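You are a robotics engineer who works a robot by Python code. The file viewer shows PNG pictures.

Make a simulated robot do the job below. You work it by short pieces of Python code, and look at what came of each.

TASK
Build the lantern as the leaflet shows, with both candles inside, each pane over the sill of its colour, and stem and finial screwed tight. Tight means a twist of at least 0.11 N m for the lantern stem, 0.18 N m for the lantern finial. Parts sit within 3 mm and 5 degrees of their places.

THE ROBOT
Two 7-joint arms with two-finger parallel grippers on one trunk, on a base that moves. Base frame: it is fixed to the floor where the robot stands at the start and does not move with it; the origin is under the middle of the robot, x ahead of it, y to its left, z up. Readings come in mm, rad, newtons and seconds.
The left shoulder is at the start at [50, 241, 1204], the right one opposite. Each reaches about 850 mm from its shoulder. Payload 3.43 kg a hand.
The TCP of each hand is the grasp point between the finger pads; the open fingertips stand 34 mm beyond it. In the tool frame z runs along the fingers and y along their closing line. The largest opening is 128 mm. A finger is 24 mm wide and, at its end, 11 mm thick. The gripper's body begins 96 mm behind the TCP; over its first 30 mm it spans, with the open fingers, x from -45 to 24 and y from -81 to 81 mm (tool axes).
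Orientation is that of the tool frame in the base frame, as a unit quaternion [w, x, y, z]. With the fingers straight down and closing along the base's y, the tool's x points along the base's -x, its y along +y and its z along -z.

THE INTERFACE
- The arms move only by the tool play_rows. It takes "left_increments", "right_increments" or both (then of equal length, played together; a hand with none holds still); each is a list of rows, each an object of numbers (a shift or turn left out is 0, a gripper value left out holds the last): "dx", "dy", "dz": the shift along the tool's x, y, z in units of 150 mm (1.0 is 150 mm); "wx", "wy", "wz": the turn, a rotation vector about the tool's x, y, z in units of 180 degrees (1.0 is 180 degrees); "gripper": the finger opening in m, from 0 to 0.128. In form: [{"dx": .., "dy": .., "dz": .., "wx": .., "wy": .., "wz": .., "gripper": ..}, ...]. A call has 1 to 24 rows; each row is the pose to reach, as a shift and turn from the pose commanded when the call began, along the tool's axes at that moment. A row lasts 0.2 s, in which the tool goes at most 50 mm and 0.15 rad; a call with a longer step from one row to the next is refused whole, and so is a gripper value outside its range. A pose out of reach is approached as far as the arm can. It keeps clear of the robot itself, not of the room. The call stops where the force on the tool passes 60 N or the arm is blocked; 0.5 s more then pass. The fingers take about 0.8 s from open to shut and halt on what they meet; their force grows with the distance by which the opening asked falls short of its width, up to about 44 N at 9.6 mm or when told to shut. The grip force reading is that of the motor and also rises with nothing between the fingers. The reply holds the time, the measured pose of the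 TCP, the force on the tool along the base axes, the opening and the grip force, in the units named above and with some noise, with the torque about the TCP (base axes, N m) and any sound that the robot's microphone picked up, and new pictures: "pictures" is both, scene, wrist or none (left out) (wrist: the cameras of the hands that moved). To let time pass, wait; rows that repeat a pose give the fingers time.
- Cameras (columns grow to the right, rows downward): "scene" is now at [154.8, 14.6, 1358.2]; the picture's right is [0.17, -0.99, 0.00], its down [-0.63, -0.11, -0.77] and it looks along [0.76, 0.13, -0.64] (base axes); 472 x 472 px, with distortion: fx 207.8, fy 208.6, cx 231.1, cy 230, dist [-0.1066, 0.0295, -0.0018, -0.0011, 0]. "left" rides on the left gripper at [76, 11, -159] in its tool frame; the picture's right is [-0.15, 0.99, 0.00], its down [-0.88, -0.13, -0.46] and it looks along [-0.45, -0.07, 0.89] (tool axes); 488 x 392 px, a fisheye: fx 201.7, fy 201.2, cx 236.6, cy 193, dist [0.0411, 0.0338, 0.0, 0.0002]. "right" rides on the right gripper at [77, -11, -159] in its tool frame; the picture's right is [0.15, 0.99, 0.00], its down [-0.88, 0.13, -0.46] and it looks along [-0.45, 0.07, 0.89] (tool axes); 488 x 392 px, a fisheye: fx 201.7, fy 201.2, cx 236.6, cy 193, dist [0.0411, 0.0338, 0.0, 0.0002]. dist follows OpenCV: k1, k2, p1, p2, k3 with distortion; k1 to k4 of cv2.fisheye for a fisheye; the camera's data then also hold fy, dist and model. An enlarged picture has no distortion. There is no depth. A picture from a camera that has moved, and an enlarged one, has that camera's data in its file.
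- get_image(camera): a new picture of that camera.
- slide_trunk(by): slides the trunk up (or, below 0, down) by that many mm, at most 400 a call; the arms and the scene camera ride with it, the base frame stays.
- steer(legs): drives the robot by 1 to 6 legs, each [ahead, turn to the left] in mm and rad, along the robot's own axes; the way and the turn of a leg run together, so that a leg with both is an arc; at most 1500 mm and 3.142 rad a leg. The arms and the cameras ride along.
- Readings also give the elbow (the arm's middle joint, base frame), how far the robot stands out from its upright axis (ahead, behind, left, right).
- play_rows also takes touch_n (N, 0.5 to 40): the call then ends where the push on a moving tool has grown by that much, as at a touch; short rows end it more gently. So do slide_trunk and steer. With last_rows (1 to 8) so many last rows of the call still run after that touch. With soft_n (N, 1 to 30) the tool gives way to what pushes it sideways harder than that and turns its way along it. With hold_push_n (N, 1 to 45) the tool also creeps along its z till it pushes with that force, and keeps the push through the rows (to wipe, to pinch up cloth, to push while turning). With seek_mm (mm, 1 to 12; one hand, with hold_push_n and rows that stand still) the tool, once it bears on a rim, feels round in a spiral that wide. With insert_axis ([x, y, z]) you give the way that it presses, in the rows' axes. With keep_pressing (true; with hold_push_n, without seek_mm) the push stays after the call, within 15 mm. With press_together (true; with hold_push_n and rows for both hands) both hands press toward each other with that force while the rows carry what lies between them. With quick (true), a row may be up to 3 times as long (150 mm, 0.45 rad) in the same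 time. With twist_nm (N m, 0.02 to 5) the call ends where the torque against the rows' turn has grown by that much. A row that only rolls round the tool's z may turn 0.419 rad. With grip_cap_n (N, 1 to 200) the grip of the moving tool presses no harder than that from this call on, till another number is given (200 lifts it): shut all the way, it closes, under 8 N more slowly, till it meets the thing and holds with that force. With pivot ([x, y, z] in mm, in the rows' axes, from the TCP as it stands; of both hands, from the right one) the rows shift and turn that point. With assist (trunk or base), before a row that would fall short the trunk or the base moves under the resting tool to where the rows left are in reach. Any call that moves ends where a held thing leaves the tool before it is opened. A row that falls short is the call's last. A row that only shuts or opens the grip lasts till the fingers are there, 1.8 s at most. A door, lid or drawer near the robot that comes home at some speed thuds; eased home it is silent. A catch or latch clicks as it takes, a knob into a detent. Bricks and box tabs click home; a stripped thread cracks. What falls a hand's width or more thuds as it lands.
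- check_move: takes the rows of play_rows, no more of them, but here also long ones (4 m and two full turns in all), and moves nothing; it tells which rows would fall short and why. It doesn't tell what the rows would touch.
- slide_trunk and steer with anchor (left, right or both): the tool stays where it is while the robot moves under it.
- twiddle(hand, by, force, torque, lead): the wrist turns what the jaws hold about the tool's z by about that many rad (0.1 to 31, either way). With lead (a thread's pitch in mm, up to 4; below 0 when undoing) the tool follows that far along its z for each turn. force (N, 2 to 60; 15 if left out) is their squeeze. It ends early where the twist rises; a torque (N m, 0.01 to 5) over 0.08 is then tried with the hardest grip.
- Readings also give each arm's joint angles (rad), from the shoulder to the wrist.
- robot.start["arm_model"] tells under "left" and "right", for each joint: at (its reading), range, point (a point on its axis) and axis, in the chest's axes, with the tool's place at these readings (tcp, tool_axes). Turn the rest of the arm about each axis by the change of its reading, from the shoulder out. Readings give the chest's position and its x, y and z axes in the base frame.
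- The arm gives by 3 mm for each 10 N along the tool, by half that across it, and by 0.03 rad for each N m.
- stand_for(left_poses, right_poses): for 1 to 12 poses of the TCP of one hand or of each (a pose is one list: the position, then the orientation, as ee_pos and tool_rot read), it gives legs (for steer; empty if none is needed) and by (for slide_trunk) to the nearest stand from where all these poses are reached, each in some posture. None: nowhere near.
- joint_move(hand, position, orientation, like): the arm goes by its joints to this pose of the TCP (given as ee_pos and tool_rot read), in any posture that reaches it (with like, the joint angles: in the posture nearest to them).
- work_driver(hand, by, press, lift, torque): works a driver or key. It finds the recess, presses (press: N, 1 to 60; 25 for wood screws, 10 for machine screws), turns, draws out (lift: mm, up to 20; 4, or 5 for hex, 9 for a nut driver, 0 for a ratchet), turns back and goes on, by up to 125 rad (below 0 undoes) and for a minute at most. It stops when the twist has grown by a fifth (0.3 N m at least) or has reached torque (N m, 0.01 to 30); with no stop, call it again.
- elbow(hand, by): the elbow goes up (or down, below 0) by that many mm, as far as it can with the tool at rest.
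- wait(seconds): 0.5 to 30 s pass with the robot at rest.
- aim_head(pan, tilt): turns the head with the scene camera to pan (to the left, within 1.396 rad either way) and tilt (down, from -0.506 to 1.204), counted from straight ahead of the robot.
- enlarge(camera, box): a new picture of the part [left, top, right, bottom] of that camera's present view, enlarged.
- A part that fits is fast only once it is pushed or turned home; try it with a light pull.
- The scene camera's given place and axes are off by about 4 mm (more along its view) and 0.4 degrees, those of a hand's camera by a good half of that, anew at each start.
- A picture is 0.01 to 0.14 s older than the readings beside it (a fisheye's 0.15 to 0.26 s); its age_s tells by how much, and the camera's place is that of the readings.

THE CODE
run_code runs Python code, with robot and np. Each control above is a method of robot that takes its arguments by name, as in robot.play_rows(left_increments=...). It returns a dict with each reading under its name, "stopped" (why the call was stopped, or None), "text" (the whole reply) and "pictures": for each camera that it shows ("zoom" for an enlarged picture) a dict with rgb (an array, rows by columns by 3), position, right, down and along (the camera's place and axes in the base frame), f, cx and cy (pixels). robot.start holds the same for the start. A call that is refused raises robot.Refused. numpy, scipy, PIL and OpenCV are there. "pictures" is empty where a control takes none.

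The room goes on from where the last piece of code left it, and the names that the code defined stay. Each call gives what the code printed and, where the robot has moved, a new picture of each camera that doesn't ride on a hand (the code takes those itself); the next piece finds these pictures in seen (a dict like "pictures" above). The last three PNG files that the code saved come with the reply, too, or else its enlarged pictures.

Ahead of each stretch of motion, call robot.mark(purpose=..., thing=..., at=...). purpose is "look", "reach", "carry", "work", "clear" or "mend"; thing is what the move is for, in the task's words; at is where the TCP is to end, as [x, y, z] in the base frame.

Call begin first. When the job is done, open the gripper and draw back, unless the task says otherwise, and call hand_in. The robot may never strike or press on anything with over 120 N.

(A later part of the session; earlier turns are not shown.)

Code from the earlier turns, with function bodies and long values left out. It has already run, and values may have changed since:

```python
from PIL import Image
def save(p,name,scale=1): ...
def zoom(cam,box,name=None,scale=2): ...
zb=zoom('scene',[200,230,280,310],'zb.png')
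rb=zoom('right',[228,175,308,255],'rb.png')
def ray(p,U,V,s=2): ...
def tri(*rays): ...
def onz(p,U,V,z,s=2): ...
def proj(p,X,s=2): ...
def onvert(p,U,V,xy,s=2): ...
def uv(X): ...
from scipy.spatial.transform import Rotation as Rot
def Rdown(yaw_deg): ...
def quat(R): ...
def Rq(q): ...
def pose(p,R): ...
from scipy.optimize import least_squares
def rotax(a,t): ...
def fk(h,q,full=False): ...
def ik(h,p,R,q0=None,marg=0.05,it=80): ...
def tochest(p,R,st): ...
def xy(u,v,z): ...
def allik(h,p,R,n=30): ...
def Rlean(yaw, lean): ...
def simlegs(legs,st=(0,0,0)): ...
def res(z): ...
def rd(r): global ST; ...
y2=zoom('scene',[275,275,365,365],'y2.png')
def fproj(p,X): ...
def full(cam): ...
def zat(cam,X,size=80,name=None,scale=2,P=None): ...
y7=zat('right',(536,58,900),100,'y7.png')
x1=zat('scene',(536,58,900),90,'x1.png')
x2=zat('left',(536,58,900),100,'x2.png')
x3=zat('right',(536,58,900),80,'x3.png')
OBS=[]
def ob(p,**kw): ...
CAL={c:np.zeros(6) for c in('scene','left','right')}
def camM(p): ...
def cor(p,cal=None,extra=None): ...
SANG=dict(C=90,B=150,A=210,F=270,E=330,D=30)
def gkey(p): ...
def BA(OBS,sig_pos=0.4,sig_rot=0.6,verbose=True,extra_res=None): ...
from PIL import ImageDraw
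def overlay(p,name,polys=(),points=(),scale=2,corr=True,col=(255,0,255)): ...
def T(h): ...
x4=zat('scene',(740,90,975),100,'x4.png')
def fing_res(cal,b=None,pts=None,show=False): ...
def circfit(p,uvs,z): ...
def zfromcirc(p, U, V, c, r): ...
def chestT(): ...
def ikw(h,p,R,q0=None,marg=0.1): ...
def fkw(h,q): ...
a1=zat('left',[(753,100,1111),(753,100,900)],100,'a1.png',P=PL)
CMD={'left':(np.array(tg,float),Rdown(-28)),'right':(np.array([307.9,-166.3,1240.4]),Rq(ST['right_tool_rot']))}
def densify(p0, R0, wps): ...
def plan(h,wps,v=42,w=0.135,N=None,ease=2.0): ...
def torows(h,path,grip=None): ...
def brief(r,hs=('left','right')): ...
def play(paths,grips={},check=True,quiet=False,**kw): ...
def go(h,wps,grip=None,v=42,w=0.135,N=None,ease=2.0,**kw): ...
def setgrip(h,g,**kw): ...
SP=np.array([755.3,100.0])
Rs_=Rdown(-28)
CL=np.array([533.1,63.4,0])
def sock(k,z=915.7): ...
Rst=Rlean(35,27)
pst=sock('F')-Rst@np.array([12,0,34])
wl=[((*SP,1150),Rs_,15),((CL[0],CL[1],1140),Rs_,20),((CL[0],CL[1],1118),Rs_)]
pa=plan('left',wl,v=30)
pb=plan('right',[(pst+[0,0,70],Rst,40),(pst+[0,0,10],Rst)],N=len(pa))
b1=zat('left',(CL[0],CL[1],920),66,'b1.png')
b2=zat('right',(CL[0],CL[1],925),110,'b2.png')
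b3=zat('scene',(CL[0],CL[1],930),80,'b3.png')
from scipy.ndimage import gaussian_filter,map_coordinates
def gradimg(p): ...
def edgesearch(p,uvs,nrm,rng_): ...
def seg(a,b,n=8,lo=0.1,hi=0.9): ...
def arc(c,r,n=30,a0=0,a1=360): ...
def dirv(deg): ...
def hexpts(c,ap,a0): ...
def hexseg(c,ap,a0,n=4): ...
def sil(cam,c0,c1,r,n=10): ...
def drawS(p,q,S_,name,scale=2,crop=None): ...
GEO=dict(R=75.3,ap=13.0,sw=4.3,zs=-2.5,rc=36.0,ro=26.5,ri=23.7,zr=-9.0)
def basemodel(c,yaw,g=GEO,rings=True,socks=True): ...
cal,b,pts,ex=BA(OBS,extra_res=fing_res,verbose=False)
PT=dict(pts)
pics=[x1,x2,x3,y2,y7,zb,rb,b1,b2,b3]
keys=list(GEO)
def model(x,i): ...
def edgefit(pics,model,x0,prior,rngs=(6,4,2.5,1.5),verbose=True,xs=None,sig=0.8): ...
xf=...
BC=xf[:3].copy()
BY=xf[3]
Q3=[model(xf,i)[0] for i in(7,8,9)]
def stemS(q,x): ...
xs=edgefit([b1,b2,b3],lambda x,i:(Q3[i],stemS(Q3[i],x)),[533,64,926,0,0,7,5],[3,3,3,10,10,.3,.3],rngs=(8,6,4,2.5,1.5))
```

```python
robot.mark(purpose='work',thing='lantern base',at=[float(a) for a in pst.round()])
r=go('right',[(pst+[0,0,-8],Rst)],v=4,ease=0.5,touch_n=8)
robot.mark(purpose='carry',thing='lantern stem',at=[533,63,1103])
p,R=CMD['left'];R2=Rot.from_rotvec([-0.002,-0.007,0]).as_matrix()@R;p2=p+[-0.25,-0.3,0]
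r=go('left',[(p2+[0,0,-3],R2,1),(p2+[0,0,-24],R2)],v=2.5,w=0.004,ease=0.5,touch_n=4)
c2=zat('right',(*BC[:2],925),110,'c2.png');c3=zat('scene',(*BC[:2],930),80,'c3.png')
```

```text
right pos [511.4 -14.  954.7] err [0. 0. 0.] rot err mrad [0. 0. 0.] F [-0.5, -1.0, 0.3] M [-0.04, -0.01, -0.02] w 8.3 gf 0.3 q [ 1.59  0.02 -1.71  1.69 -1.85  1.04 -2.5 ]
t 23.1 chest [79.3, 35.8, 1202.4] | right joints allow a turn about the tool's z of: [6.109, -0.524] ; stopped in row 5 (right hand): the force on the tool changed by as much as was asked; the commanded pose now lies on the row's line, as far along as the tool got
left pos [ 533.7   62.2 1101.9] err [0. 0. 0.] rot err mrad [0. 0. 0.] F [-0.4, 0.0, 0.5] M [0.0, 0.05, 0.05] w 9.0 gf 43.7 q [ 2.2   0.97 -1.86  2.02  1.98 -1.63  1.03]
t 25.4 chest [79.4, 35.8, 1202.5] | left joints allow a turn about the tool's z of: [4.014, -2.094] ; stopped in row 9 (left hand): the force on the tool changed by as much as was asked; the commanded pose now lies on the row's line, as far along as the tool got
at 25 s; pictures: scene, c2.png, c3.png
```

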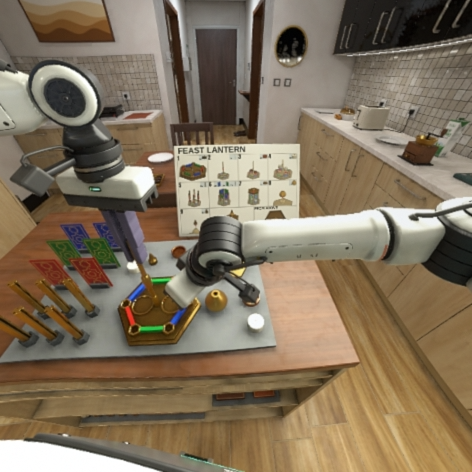

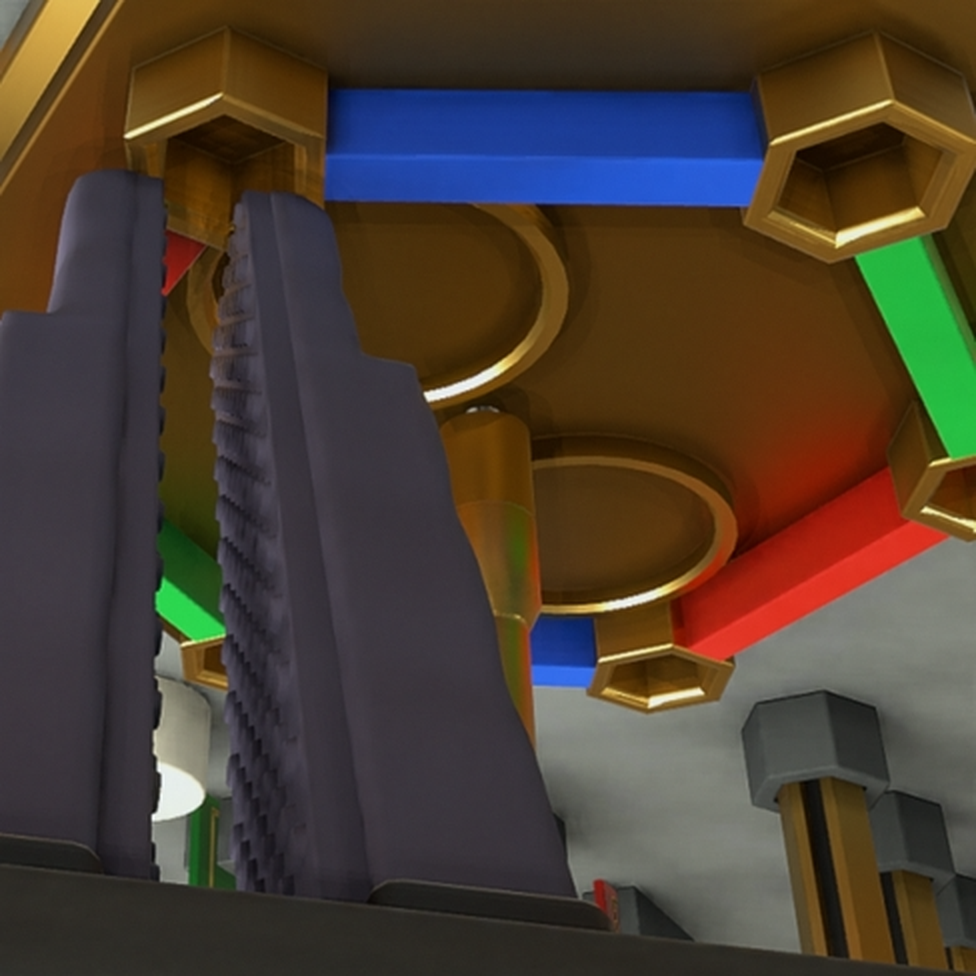

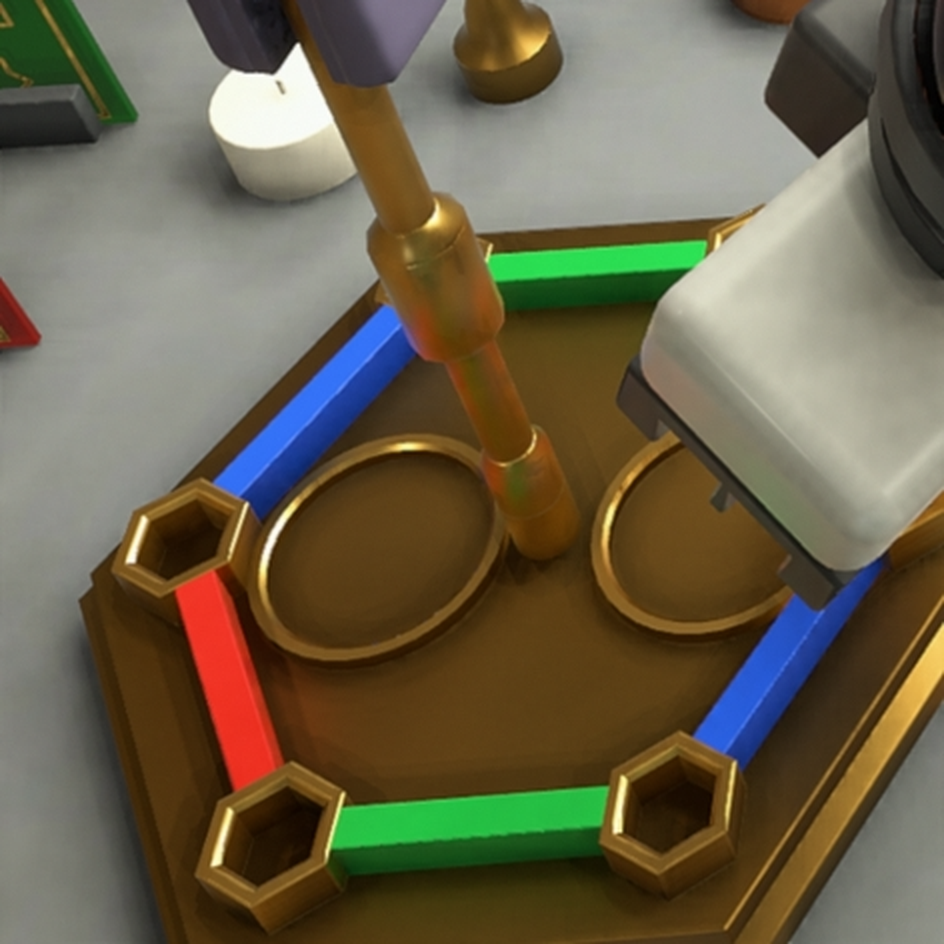

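```python
def onpath(h,path,start):
    # commanded pose after a touch: on the rows' line, as far as the tool got
    pm,_=T(h);P=[start[0]]+[a[0] for a in path];Rs=[start[1]]+[a[1] for a in path];best=None
    for i in range(len(P)-1):
        d=P[i+1]-P[i];L=d@d
        s=0 if L<1e-9 else np.clip((pm-P[i])@d/L,0,1);e=np.linalg.norm(P[i]+s*d-pm)
        if best is None or e<best[0]: best=(e,P[i]+s*d,Rs[i]@Rot.from_rotvec(s*Rot.from_matrix(Rs[i].T@Rs[i+1]).as_rotvec()).as_matrix())
    return best[1],best[2]
def play(paths,grips={},check=True,quiet=False,**kw):
    n=max(len(p) for p in paths.values());r=None
    paths={h:list(p)+[p[-1]]*(n-len(p)) for h,p in paths.items()}
    for i0 in range(0,n,24):
        sub={h:p[i0:i0+24] for h,p in paths.items()}
        args={h+'_increments':torows(h,p,grips.get(h)) for h,p in sub.items()}
        if check:
            c=robot.check_move(**args)['text']
            if 'every row is in reach' not in c: print('CHECK:',c);raise RuntimeError('out of reach')
        r=rd(robot.play_rows(**args,**kw))
        for h,p in sub.items():
            if r['stopped'] and "on the row's line" in r['text']: CMD[h]=onpath(h,p,CMD[h])
            elif r['stopped'] or kw.get('hold_push_n') or kw.get('soft_n'): CMD[h]=T(h)
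            else: CMD[h]=(p[-1][0].copy(),p[-1][1].copy())
        if r['stopped']: break
    if not quiet: brief(r,list(paths))
    return r
CMD['left']=(np.array([p2[0],p2[1],1101.7]),R2);CMD['right']=(np.array([pst[0],pst[1],953.8]),Rst)
robot.mark(purpose='work',thing='lantern stem',at=[533,63,1098])
r=go('right',[(CMD['right'][0]+[0,0,-2.5],Rst)],v=2,ease=0.5)
r=rd(robot.twiddle(hand='left',by=31,force=15,torque=0.16,lead=1.0));print(r['text'])
c2=zat('right',(*BC[:2],925),110,'c2.png');c3=zat('scene',(*BC[:2],930),80,'c3.png')
```

```text
right pos [511.3 -14.  954.7] err [ 0.8  -1.74  3.4 ] rot err mrad [-3.1 -3.9 -1.7] F [-1.1, -0.5, 3.8] M [-0.03, 0.01, 0.0] w 8.3 gf 0.0 q [ 1.59  0.02 -1.71  1.69 -1.85  1.04 -2.5 ]
t 25.8 chest [79.1, 35.8, 1202.6] | right joints allow a turn about the tool's z of: [6.109, -0.524]
t: 85.7
left_ee_pos: [531.1, 63.3, 1101.0]
left_tool_rot: [-0.002, 0.873, -0.487, 0.0]
left_wrist_force: [-0.2, 0.0, 0.0]
left_mean force: [-0.1, -0.15, -0.09]
left_ft_torque: [0.02, 0.03, 0.0]
left_grip_width: 37.2
left_gripper_force: 0.1
left_joint angles: [1.522, 0.923, -1.058, 2.023, 1.759, -2.011, -2.524]
left_elbow: [528.9, 334.8, 1204.5]
right_ee_pos: [511.4, -13.9, 954.7]
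right_tool_rot: [0.225, -0.294, 0.926, 0.068]
right_wrist_force: [0.3, 0.6, 4.7]
right_mean force: [-0.09, -0.49, 3.94]
right_ft_torque: [0.01, -0.05, 0.01]
right_grip_width: 8.3
right_gripper_force: 0.2
right_joint angles: [1.583, 0.024, -1.716, 1.688, -1.861, 1.033, -2.494]
right_elbow: [286.2, -339.3, 1211.2]
trunk travel left (down, up): [-374.0, 27.0]
robot x, y, heading: [82.4, 35.1, -0.503]
stands out: [468.0, 280.0, 548.0, 295.0]
chest position: [80.2, 36.0, 1206.4]
chest axes: [[0.8769, -0.4807, 0.0003], [0.4807, 0.8769, 0.0001], [-0.0003, 0.0, 1.0]]
head pan, tilt: [0.171, 0.696]
stops so far: 1
fingers rolled: 16.232
strokes: 6
at 86 s; pictures: scene, c2.png, c3.png
```

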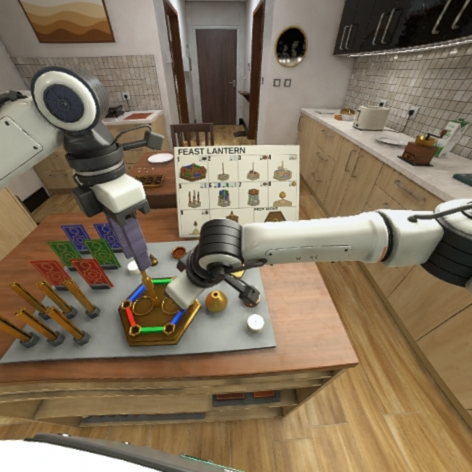

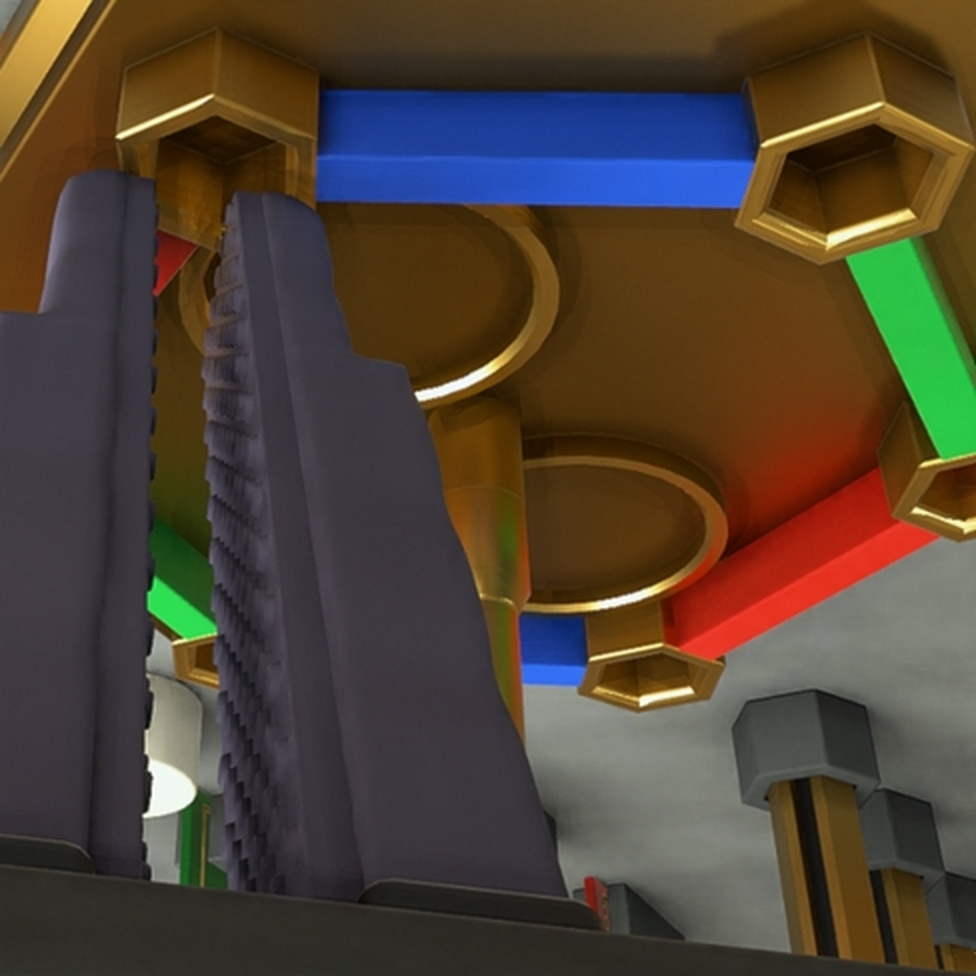

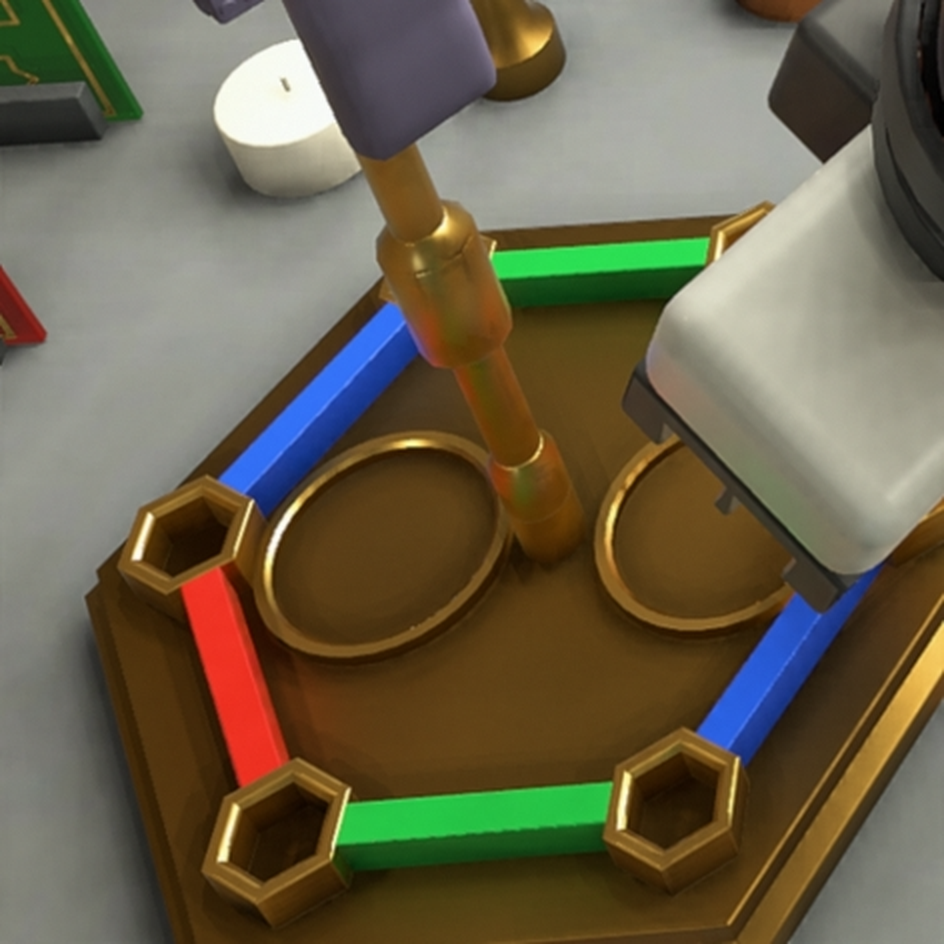

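```python
def locate(pics,fit_base=False,rngs=(6,4,2.5,1.5),extraS=None):
    # per-picture pose corrections against the base model
    k=4
    def m(x,i): return cor(pics[i],extra=x[k+6*i:k+6+6*i]),basemodel(x[:3],x[3])
    pr=[1.5,1.5,.01,1.] if fit_base else [.01]*4
    x=edgefit(pics,m,np.r_[BC,BY,np.zeros(6*len(pics))],np.r_[pr,[.6,.6,.6,1.2,1.2,1.2]*len(pics)],rngs=rngs)
    print('base',x[:4],'extras',x[k:].reshape(-1,6).round(1).tolist())
    return [m(x,i)[0] for i in range(len(pics))],x[:4]
Q,bb=locate([c2,c3],True)
xs2=edgefit([c2,c3],lambda x,i:(Q[i],stemS(Q[i],x)),[533,63.8,906,0,0,7.02,4.93],[1,1,2,10,10,.05,.05],rngs=(5,4,2.5,1.5));print(xs2,edgefit.sd)
print('floor z by socket wall', [onvert(Q[0],865,35,(sock('A')+14*dirv(BY+240))[:2]),onvert(Q[0],218,30,(sock('F')+14*dirv(BY+240))[:2])])
c4=zat('right',(*BC[:2],908),40,'c4.png');print(r.keys(),r['stopped'])
```

```text
edges [227, 288] median res px 0.25
base [532.51  63.23 916.38 -14.32] extras [[0.2, -0.1, 0.1, -0.3, 0.3, 0.3], [0.0, 0.1, 0.3, 0.0, 0.5, -0.4]]
edges [34, 64] median res px 0.28
[532.23  63.   904.84   3.02   2.12   7.     4.91] [0.16 0.11 0.18 4.22 1.68 0.04 0.04]
floor z by socket wall [array([450.65,  33.16, 905.14]), array([504.52, -19.44, 905.1 ])]
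dict_keys(['stopped', 'text', 't', 'left_ee_pos', 'left_tool_rot', 'left_wrist_force', 'left_mean force', 'left_ft_torque', 'left_grip_width', 'left_gripper_force', 'left_joint angles', 'left_elbow', 'right_ee_pos', 'right_tool_rot', 'right_wrist_force', 'right_mean force', 'right_ft_torque', 'right_grip_width', 'right_gripper_force', 'right_joint angles', 'right_elbow', 'trunk travel left (down, up)', 'robot x, y, heading', 'stands out', 'chest position', 'chest axes', 'head pan, tilt', 'stops so far', 'fingers rolled', 'strokes', 'pictures']) None
at 86 s; pictures: c4.png
```

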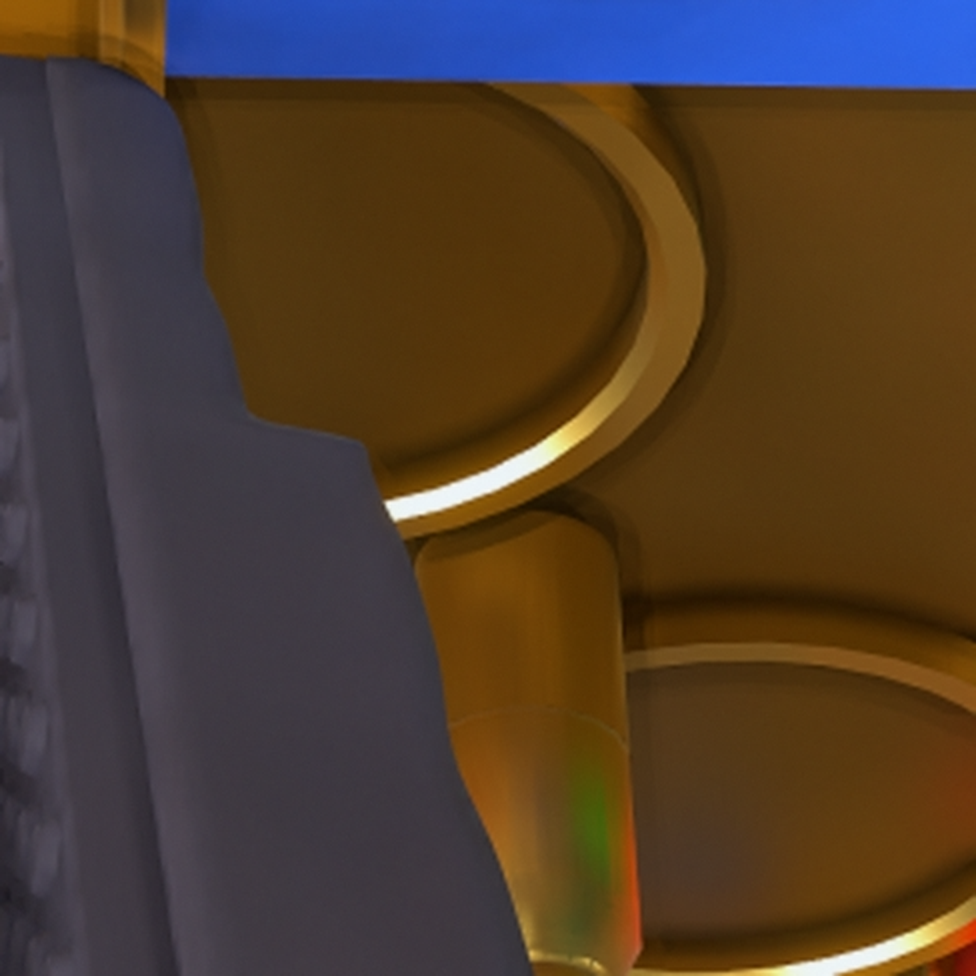

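```python
r=rd(robot.twiddle(hand='left',by=9,force=15,torque=0.16,lead=1.0));print(r['text'])
c3=zat('scene',(*BC[:2],930),80,'c3.png')
```

```text
t: 135.8
left_ee_pos: [531.5, 64.3, 1098.9]
left_tool_rot: [0.0, 1.0, 0.021, 0.005]
left_wrist_force: [0.3, -0.7, 0.5]
left_mean force: [0.17, 0.1, -0.1]
left_ft_torque: [0.0, -0.03, 0.01]
left_grip_width: 17.3
left_gripper_force: 0.0
left_joint angles: [1.52, 0.929, -1.059, 2.037, 1.754, -2.004, -1.459]
left_elbow: [527.9, 335.3, 1205.3]
right_ee_pos: [511.4, -13.8, 954.7]
right_tool_rot: [0.225, -0.294, 0.926, 0.068]
right_wrist_force: [0.0, -0.5, 5.7]
right_mean force: [0.15, -0.16, 4.08]
right_ft_torque: [-0.01, -0.03, -0.02]
right_grip_width: 8.3
right_gripper_force: 0.0
right_joint angles: [1.585, 0.024, -1.714, 1.688, -1.859, 1.035, -2.494]
right_elbow: [285.0, -338.7, 1207.8]
trunk travel left (down, up): [-377.0, 24.0]
robot x, y, heading: [82.4, 35.1, -0.503]
stands out: [475.0, 280.0, 549.0, 295.0]
chest position: [80.4, 34.7, 1206.2]
chest axes: [[0.8769, -0.4807, 0.0003], [0.4807, 0.8769, 0.0001], [-0.0003, 0.0, 1.0]]
head pan, tilt: [0.171, 0.696]
stops so far: 1
fingers rolled: 8.308
strokes: 6
stopped: the twist at the wrist rose to the torque asked for
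at 136 s; pictures: scene, c3.png
```

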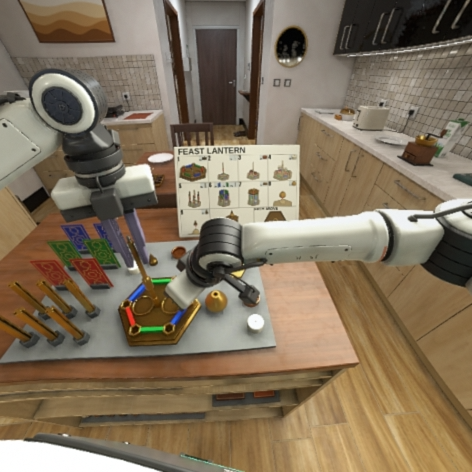

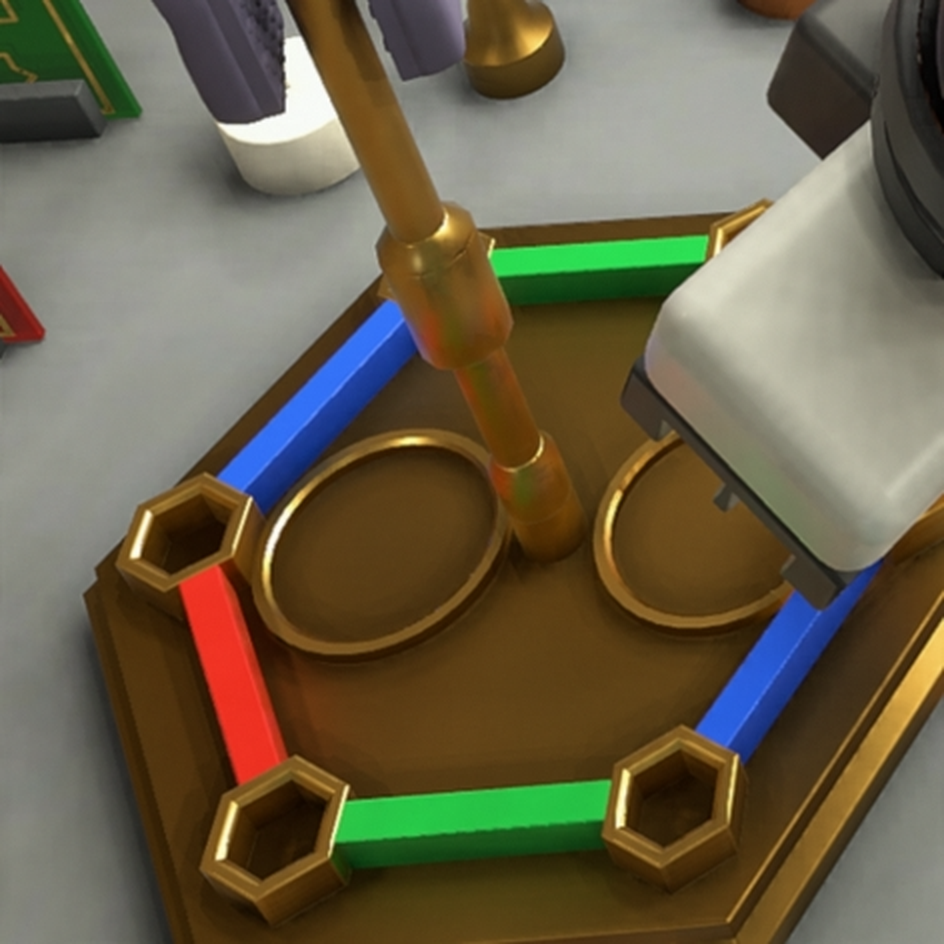

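```python
Q,bb=locate([c3,zat('right',(*BC[:2],925),110),zat('left',(*BC[:2],915),130,'c1.png')],True)
BC=bb[:3].copy();BY=bb[3]
ZM=886.5;ZF=904.5
RL=BC+36.05*dirv(BY+90);RR=BC+36.05*dirv(BY-90);print(RL,RR)
def grasp_pose(c,zc,yaw,lean,sx=0):
    # pad point (sx,0,34) of the fingertips' end lies on the part's axis at height zc
    R=Rlean(yaw,lean);return np.array([c[0],c[1],zc])-R@np.array([sx,0,34.]),R
c_,A_=chestT()
for h,yaw in (('right',BY+90),('right',BY+83),('left',BY+90),('left',BY+83)):
    p,R=grasp_pose(RR,ZF+7,yaw,14,3)
    qs=allik(h,A_.T@(p-c_),A_.T@R,n=60);print(h,yaw)
    for q in sorted(qs,key=lambda q:(np.sign(q[5]),q[2])):
        if (h=='right' and q[5]>0 or h=='left' and q[5]<0) and q[2]<0: print('  ',q)
```

```text
edges [289, 227, 321] median res px 0.25
base [532.08  62.96 916.38 -14.32] extras [[0.4, 0.2, 0.1, -0.3, 0.7, -0.4], [0.3, -0.4, -0.3, -0.2, 0.6, 0.2], [-0.7, -1.0, 0.3, 1.3, -0.8, -0.0]]
[540.99  97.89 916.38] [523.16  28.03 916.38]
right 75.68078472342418
   [ 1.76 -0.29 -1.91  1.19 -1.13  1.06  2.67]
   [ 1.66 -0.26 -1.79  1.19 -1.3   1.16  2.71]
   [ 1.61 -0.25 -1.73  1.19 -1.37  1.2   2.72]
   [ 1.55 -0.24 -1.65  1.19 -1.47  1.27  2.73]
   [ 1.23 -0.28 -1.26  1.19 -1.93  1.58  2.69]
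   [ 1.2  -0.29 -1.23  1.19 -1.97  1.61  2.68]
   [ 1.06 -0.35 -1.04  1.19 -2.2   1.74  2.61]
   [ 1.06 -0.35 -1.04  1.19 -2.2   1.74  2.61]
right 68.68078472342418
   [ 1.74 -0.27 -1.89  1.23 -1.21  1.06  2.84]
   [ 1.23 -0.27 -1.28  1.23 -1.94  1.57  2.84]
   [ 1.03 -0.35 -1.03  1.23 -2.26  1.75  2.73]
   [ 1.03 -0.35 -1.03  1.23 -2.26  1.75  2.73]
   [ 1.03 -0.35 -1.03  1.23 -2.26  1.75  2.73]
   [ 1.03 -0.35 -1.03  1.23 -2.26  1.75  2.73]
   [ 1.03 -0.35 -1.03  1.23 -2.26  1.75  2.73]
left 75.68078472342418
left 68.68078472342418
   [ 2.16  0.45 -2.39  2.    1.86 -1.15  2.94]
   [ 1.26  0.69 -1.32  2.    1.33 -1.96  2.95]
   [ 1.26  0.69 -1.32  2.    1.33 -1.96  2.95]
at 136 s; pictures: c1.png
```

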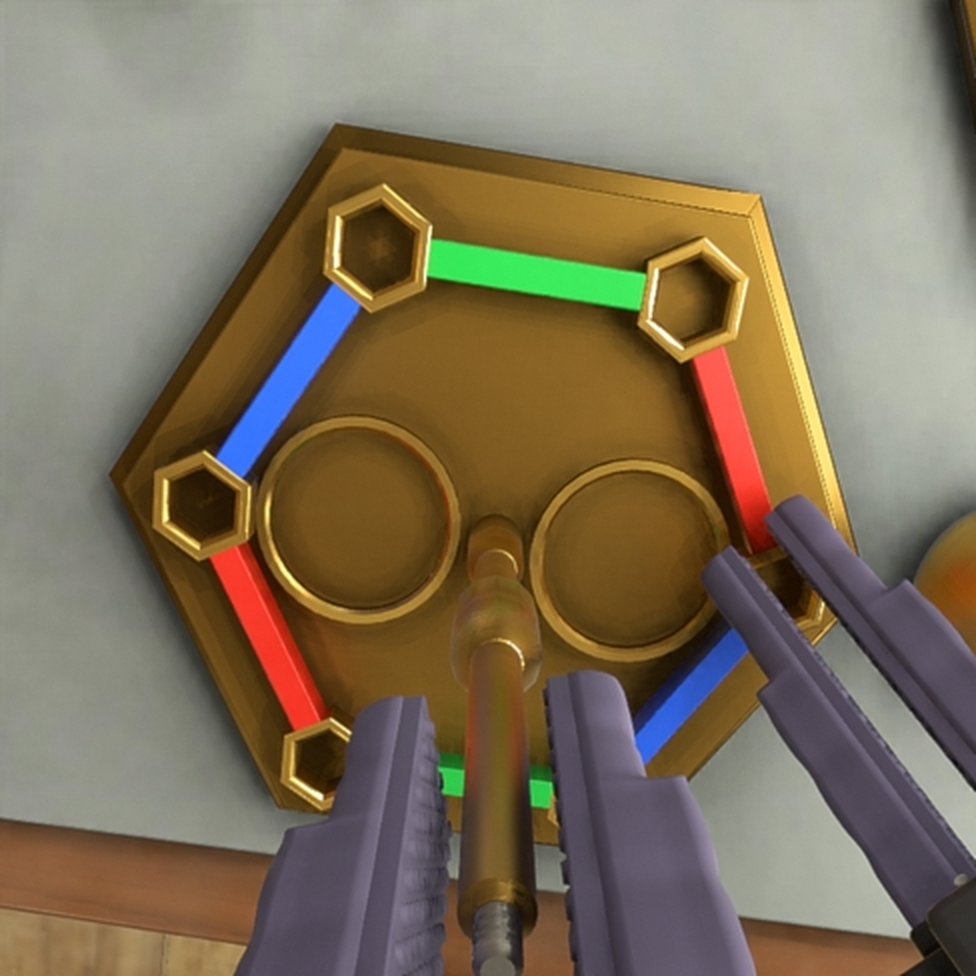

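```python
c1=Q[2];c1={k:v for k,v in c1.items()}
c1=zat('left',(*BC[:2],915),130);c2=zat('right',(*BC[:2],925),110)
CPICS=[x1,x2,x3,y2,y7,zb,rb,b1,b2,b3,c1,c2,c3]
def calibrate(CP,verbose=True):
    global BC,BY
    cams=('scene','left','right');c0=np.r_[CAL['scene'],CAL['left'],CAL['right']]
    def m(x,i):
        k=cams.index(CP[i]['cam']);return cor(CP[i],cal=x[4+6*k:10+6*k],extra=x[22+6*i:28+6*i]),basemodel(x[:3],x[3])
    x=edgefit(CP,m,np.r_[BC,BY,c0,np.zeros(6*len(CP))],np.r_[[2,2,1,.3],[.8,.8,.8,1.5,1.5,1.5]*3,[.5,.5,.5,.7,.7,.7]*len(CP)],rngs=(6,4,2.5,1.5))
    if verbose: print('base',x[:4],edgefit.sd[:4]);print(x[4:22].reshape(3,6));print(x[22:].reshape(-1,6))
    return x
xc=calibrate(CPICS)
cal2=dict(scene=xc[4:10],left=xc[10:16],right=xc[16:22]);fing_res(cal2,show=True)
print('leaflet',uv(onz(cor(a1),158,650,882)),uv(onz(cor(x4),893,518,882)))
lf=zat('scene',(800,-100,1000),150,'lf.png')
```

```text
edges [354, 350, 328, 354, 350, 353, 355, 177, 242, 285, 319, 230, 288] median res px 0.24
base [532.38  63.33 916.58 -14.39] [0.26 0.28 0.42 0.04]
[[-4.53 -0.85 -0.32  2.96 -2.78  1.82]
 [-0.02  0.12 -1.15  1.85  0.53 -0.63]
 [-1.98 -6.35  1.11  1.87  0.39 -0.8 ]]
[[-0.17  0.11 -0.01  0.06 -0.09  0.1 ]
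 [ 0.7   0.36 -0.14 -0.3   0.71 -0.13]
 [-1.3   0.37  0.06 -0.4  -1.24  0.76]
 [ 0.28 -0.08  0.05  0.03  0.22 -0.11]
 [ 0.86  0.08  0.15 -0.08  1.12 -0.55]
 [ 0.16  0.07 -0.33  0.07  0.24 -0.09]
 [-0.15 -0.62  0.15  0.67 -0.16 -0.55]
 [-0.37  0.39 -0.35 -0.33 -0.34 -0.2 ]
 [ 0.13 -0.12 -0.68 -0.02  0.18 -0.07]
 [-0.25  0.    0.17 -0.03 -0.08  0.1 ]
 [-0.54 -0.94  0.3   0.62 -0.44  0.34]
 [ 0.46  0.22  0.2  -0.18  0.07  0.41]
 [-0.07  0.02  0.06 -0.06 -0.02  0.07]]
left fingertip offsets x,y 0.9405317266372464 -0.43902771408972363 half-gap excess 0.5495997646668176 yaw -0.0035561579610495775
right fingertip offsets x,y -0.7410377428688619 0.4282921130417634 half-gap excess 1.0170176198228305 yaw -0.0008660344703841361
leaflet [778.31 173.34 882.  ] [775.39 175.3  882.  ]
at 136 s; pictures: lf.png
```

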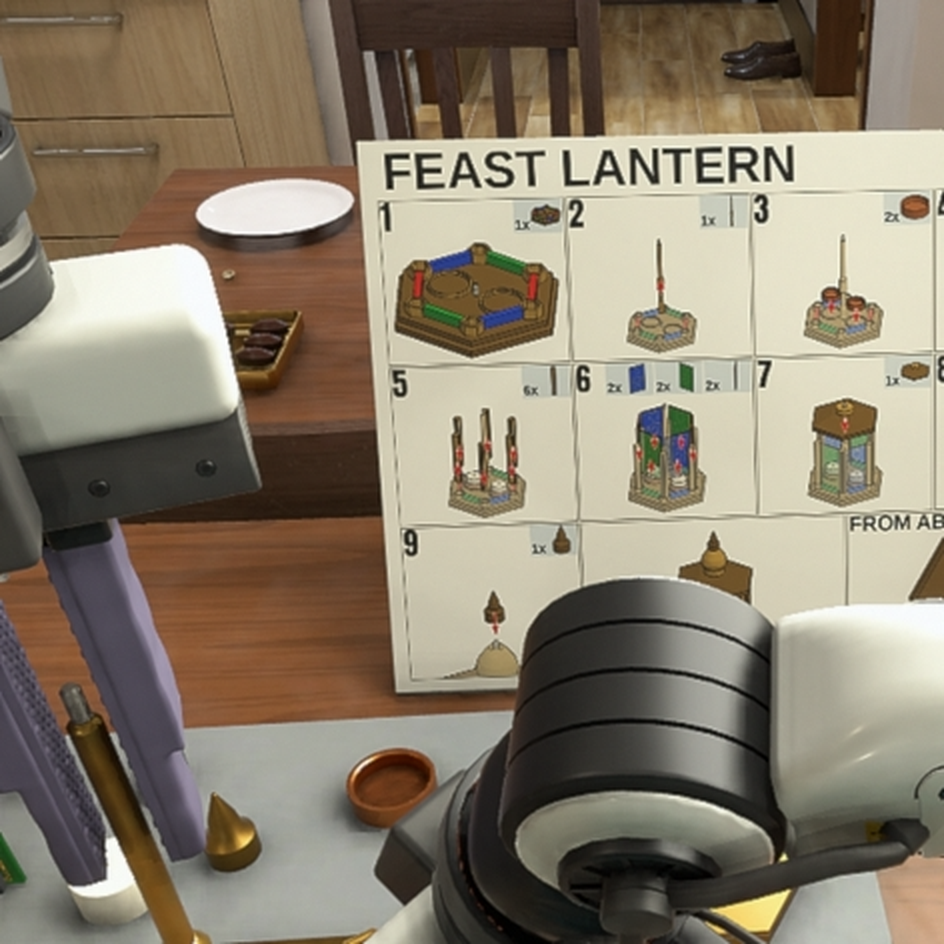

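```python
CAL['scene']=xc[4:10].copy();CAL['left']=(CAL['left']+xc[10:16])/2;CAL['right']=xc[16:22].copy();BC=np.array([532.5,63.4,916.5]);BY=-14.37
RL=BC+36.05*dirv(BY+90);RR=BC+36.05*dirv(BY-90)
def sock(k,z=916.5): return np.r_[(BC+75.2*dirv(SANG[k]+BY))[:2],z]
def tri_name(k): return tri(*[ray(cor(p),*u_) for p,kk,u_ in OBS if kk==k])[0]
for k in ('cup1','cup2','w1','w2','fin','dome','roof'): PT[k]=tri_name(k);print(k,PT[k],uv(PT[k]))
def handpts(h,g):
    P=[]
    for s in(1,-1):
        for z in np.linspace(-96,34,14):
            th=11 if z>12 else 16+(12-z)*0.05
            for x in(-12,0,12):
                for y in(g/2,g/2+th): P.append((x,s*y,z,0))
    for z in(-96,-115,-135):
        for y in np.linspace(-84,84,15):
            for x in(-24,0,24): P.append((x,y,z,0))
        for y in np.linspace(-60,60,9): P.append((-45,y,z,0))
    for z in(-150,-175,-200): P.append((0,0,z,36))
    P.append((0,0,-236,58));P.append((77,11 if h=='left' else -11,-165,26));P.append((50,7 if h=='left' else -7,-175,12))
    return np.array(P,float)
OBST={}
def cylo(c,r,z1): return ('c',np.array(c[:2],float),r,z1)
def boxo(c,hu,hv,z1,ang=None): return ('b',np.array(c[:2],float),(hu,hv,BY if ang is None else ang),z1)
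OBST['stem']=cylo(BC,5,1129);OBST['stemgrip']=cylo(BC,9,1010)
for k,r_,z in(('cup1',23,901),('cup2',23,901),('w1',19,913),('w2',19,913),('fin',13,929),('dome',29,933),('roof',22,931)): OBST[k]=cylo(PT[k],r_,z)
OBST['roofplate']=cylo(PT['roof'],88,902);OBST['holder']=cylo(SP,13,910)
for i in range(6): OBST[f'p{i}']=cylo(PT[f'p{i}'],9.5,1018)
for k in('r1','r2','g1','g2','b1','b2'): OBST[k]=boxo((PT[k+'L']+PT[k+'R'])/2,2,33,1005)
OBST['leaflet']=boxo(xy(830,0,0),40,180,1120)
for k in SANG: OBST['s'+k]=cylo(sock(k),13,916.5)
for i in range(6): OBST[f'sill{i}']=boxo(BC+65.1*dirv(BY+60*i),4,27,916.5,BY+60*i)
def odist(o,X):
    d=X[:,:2]-o[1]
    if o[0]=='c': dh=np.linalg.norm(d,axis=1)-o[2]
    else:
        a=np.abs(d@dirv(o[2][2])[:2])-o[2][0];b_=np.abs(d@dirv(o[2][2]+90)[:2])-o[2][1];dh=np.where((a>0)&(b_>0),np.hypot(a,b_),np.maximum(a,b_))
    dz=X[:,2]-o[3];return np.where((dh>0)&(dz>0),np.hypot(dh,dz),np.maximum(dh,dz))
def clearance(h,path,g,held=None,skip=(),n=4):
    res_={};prev=CMD[h]
    for p,R,t in path:
        for s in(0.33,0.66,1):
            pp=prev[0]+(p-prev[0])*s;RR_=prev[1]@Rot.from_rotvec(s*Rot.from_matrix(prev[1].T@R).as_rotvec()).as_matrix()
            H=handpts(h,g(t) if callable(g) else g)
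            if held is not None: H=np.vstack([H,held])
            X=pp+H[:,:3]@RR_.T
            for k,o in OBST.items():
                if k in skip: continue
                d=(odist(o,X)-H[:,3]).min()
                if k not in res_ or d<res_[k][0]: res_[k]=(round(float(d),1),round(float(t),2))
        prev=(p,R)
    print(h,len(path),'rows; nearest',sorted(res_.items(),key=lambda a:a[1][0])[:n])
CMD['left']=T('left');CMD['right']=(CMD['right'][0],Rst)
LEAN=13
pL,RLn=grasp_pose(PT['cup1'],ZM+7,BY-90,LEAN,3)
pR,RRn=grasp_pose(PT['cup2'],ZM+7,-125,LEAN,3)
p0,R0_=CMD['left']
wl=[(p0+[0,0,92],R0_,20),(np.r_[p0[:2]+(pL-p0)[:2]*0.75,1160],Rlean(-125,8),60),(pL+[0,0,70],RLn,40),(pL,RLn)]
p0r,R0r=CMD['right']
wr=[(p0r+[-8,-12,70],R0r,30),((pR+p0r)/2+[-10,-25,105],Rlean(-45,15),40),(pR+[0,0,60],RRn,30),(pR,RRn)]
pb=plan('right',wr,v=45,w=0.148);pa=plan('left',wl,N=len(pb))
gl=lambda t:30 if t<1 else 60;gr=lambda t:8 if t<0.8 else 60
clearance('left',pa,gl);clearance('right',pb,gr,skip=('sF',))
print(min(np.linalg.norm((a[0]+handpts('left',60)[:,:3]@a[1].T)[:,None]-(b_[0]+handpts('right',60)[:,:3]@b_[1].T)[None],axis=2).min() for a,b_ in zip(pa,pb)))
```

```text
cup1 [704.63 -11.82 900.7 ] [685.44 163.79 900.7 ]
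cup2 [ 484.   -161.98  901.23] [509.08 -36.53 901.23]
w1 [683.32 121.97 908.73] [631.51 288.07 908.73]
w2 [ 416.48 -143.88  910.24] [439.17 -35.78 910.24]
fin [694.19  68.42 928.72] [655.37 238.91 928.72]
dome [500.12 -75.77 933.73] [503.25  50.98 933.73]
roof [ 641.51 -137.07  931.98] [655.45  26.77 931.98]
left 25 rows; nearest [('cup1', (7.1, 3.94)), ('stem', (9.1, 0.62)), ('leaflet', (20.5, 4.0)), ('roofplate', (34.4, 4.0))]
right 25 rows; nearest [('sill4', (3.9, 0.21)), ('cup2', (7.1, 4.0)), ('w2', (7.4, 4.0)), ('sill5', (9.4, 0.21))]
36.17448823266377
at 136 s; pictures: none, as the robot has not moved
```

```python
def mutual(pa,pb,ga=60,gb=60):
    out=[]
    for a,b_ in zip(pa,pb):
        Ha=handpts('left',ga);Hb=handpts('right',gb);D=np.linalg.norm((a[0]+Ha[:,:3]@a[1].T)[:,None]-(b_[0]+Hb[:,:3]@b_[1].T)[None],axis=2)-Ha[:,3][:,None]-Hb[:,3][None];out.append(round(float(D.min())))
    print('mutual',out)
pR,RRn=grasp_pose(PT['cup2'],ZM+7,-120,LEAN,3)
wr=[(p0r+[-15,-25,55],Rlean(20,27),30),((pR+p0r)/2+[-15,-45,75],Rlean(-45,17),40),(pR+[0,0,50],Rlean(-112,LEAN),30),(pR,RRn)]
pb=plan('right',wr,v=45,w=0.146);pa=plan('left',wl,N=len(pb))
gl=lambda t:30 if t<1 else 58;gr=lambda t:8 if t<0.8 else 58
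clearance('left',pa,gl);clearance('right',pb,gr,skip=('sF',));mutual(pa,pb,30,20)
print(robot.check_move(left_increments=torows('left',pa[:24]),right_increments=torows('right',pb[:24]))['text'])
```

```text
left 22 rows; nearest [('cup1', (6.1, 3.93)), ('stem', (9.1, 0.72)), ('leaflet', (20.5, 4.0)), ('roofplate', (34.4, 4.0))]
right 22 rows; nearest [('sill4', (2.4, 0.19)), ('cup2', (6.1, 4.0)), ('sill5', (7.9, 0.19)), ('w2', (8.7, 4.0))]
mutual [45, 51, 59, 67, 71, 78, 86, 92, 98, 103, 108, 112, 111, 113, 115, 113, 112, 110, 105, 99, 95, 93]
every row is in reach
at 136 s; pictures: scene
```

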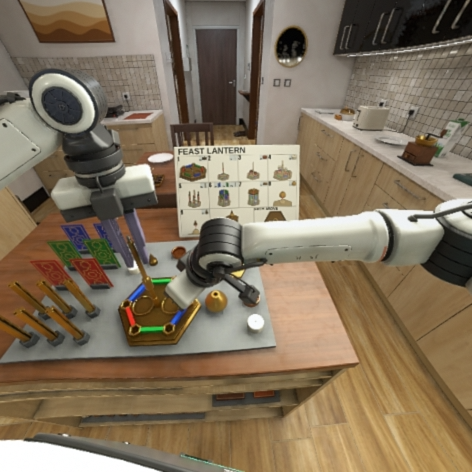

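```python
robot.mark(purpose='reach',thing='candle cups',at=[float(a) for a in pL.round()])
r=play({'left':pa,'right':pb},{'left':gl,'right':gr})
d1=zat('left',PT['cup1'],120,'d1.png');d2=zat('right',PT['cup2'],120,'d2.png');d3=zat('scene',PT['cup1'],60,'d3.png')
```

```text
left pos [705.9  -8.8 927. ] err [ 0.09 -1.56 -0.3 ] rot err mrad [-2.7  4.  -5.2] F [0.5, -0.4, 0.6] M [0.03, 0.01, 0.01] w 58.2 gf 0.1 q [ 1.56  0.76 -1.72  1.27  1.79 -1.27 -0.86]
right pos [ 486.2 -158.2  927.8] err [-0.16 -0.31  0.5 ] rot err mrad [-1.2  3.7 -4. ] F [0.7, -0.7, 0.5] M [0.01, -0.01, 0.01] w 58.3 gf 0.0 q [ 1.56 -0.06 -1.71  1.26 -1.59  1.66 -0.22]
t 140.6 chest [80.6, 34.7, 1206.6] | left joints allow a turn about the tool's z of: [2.094, -4.014] ; right joints allow a turn about the tool's z of: [3.142, -2.618]
at 141 s; pictures: scene, d1.png, d2.png, d3.png
```

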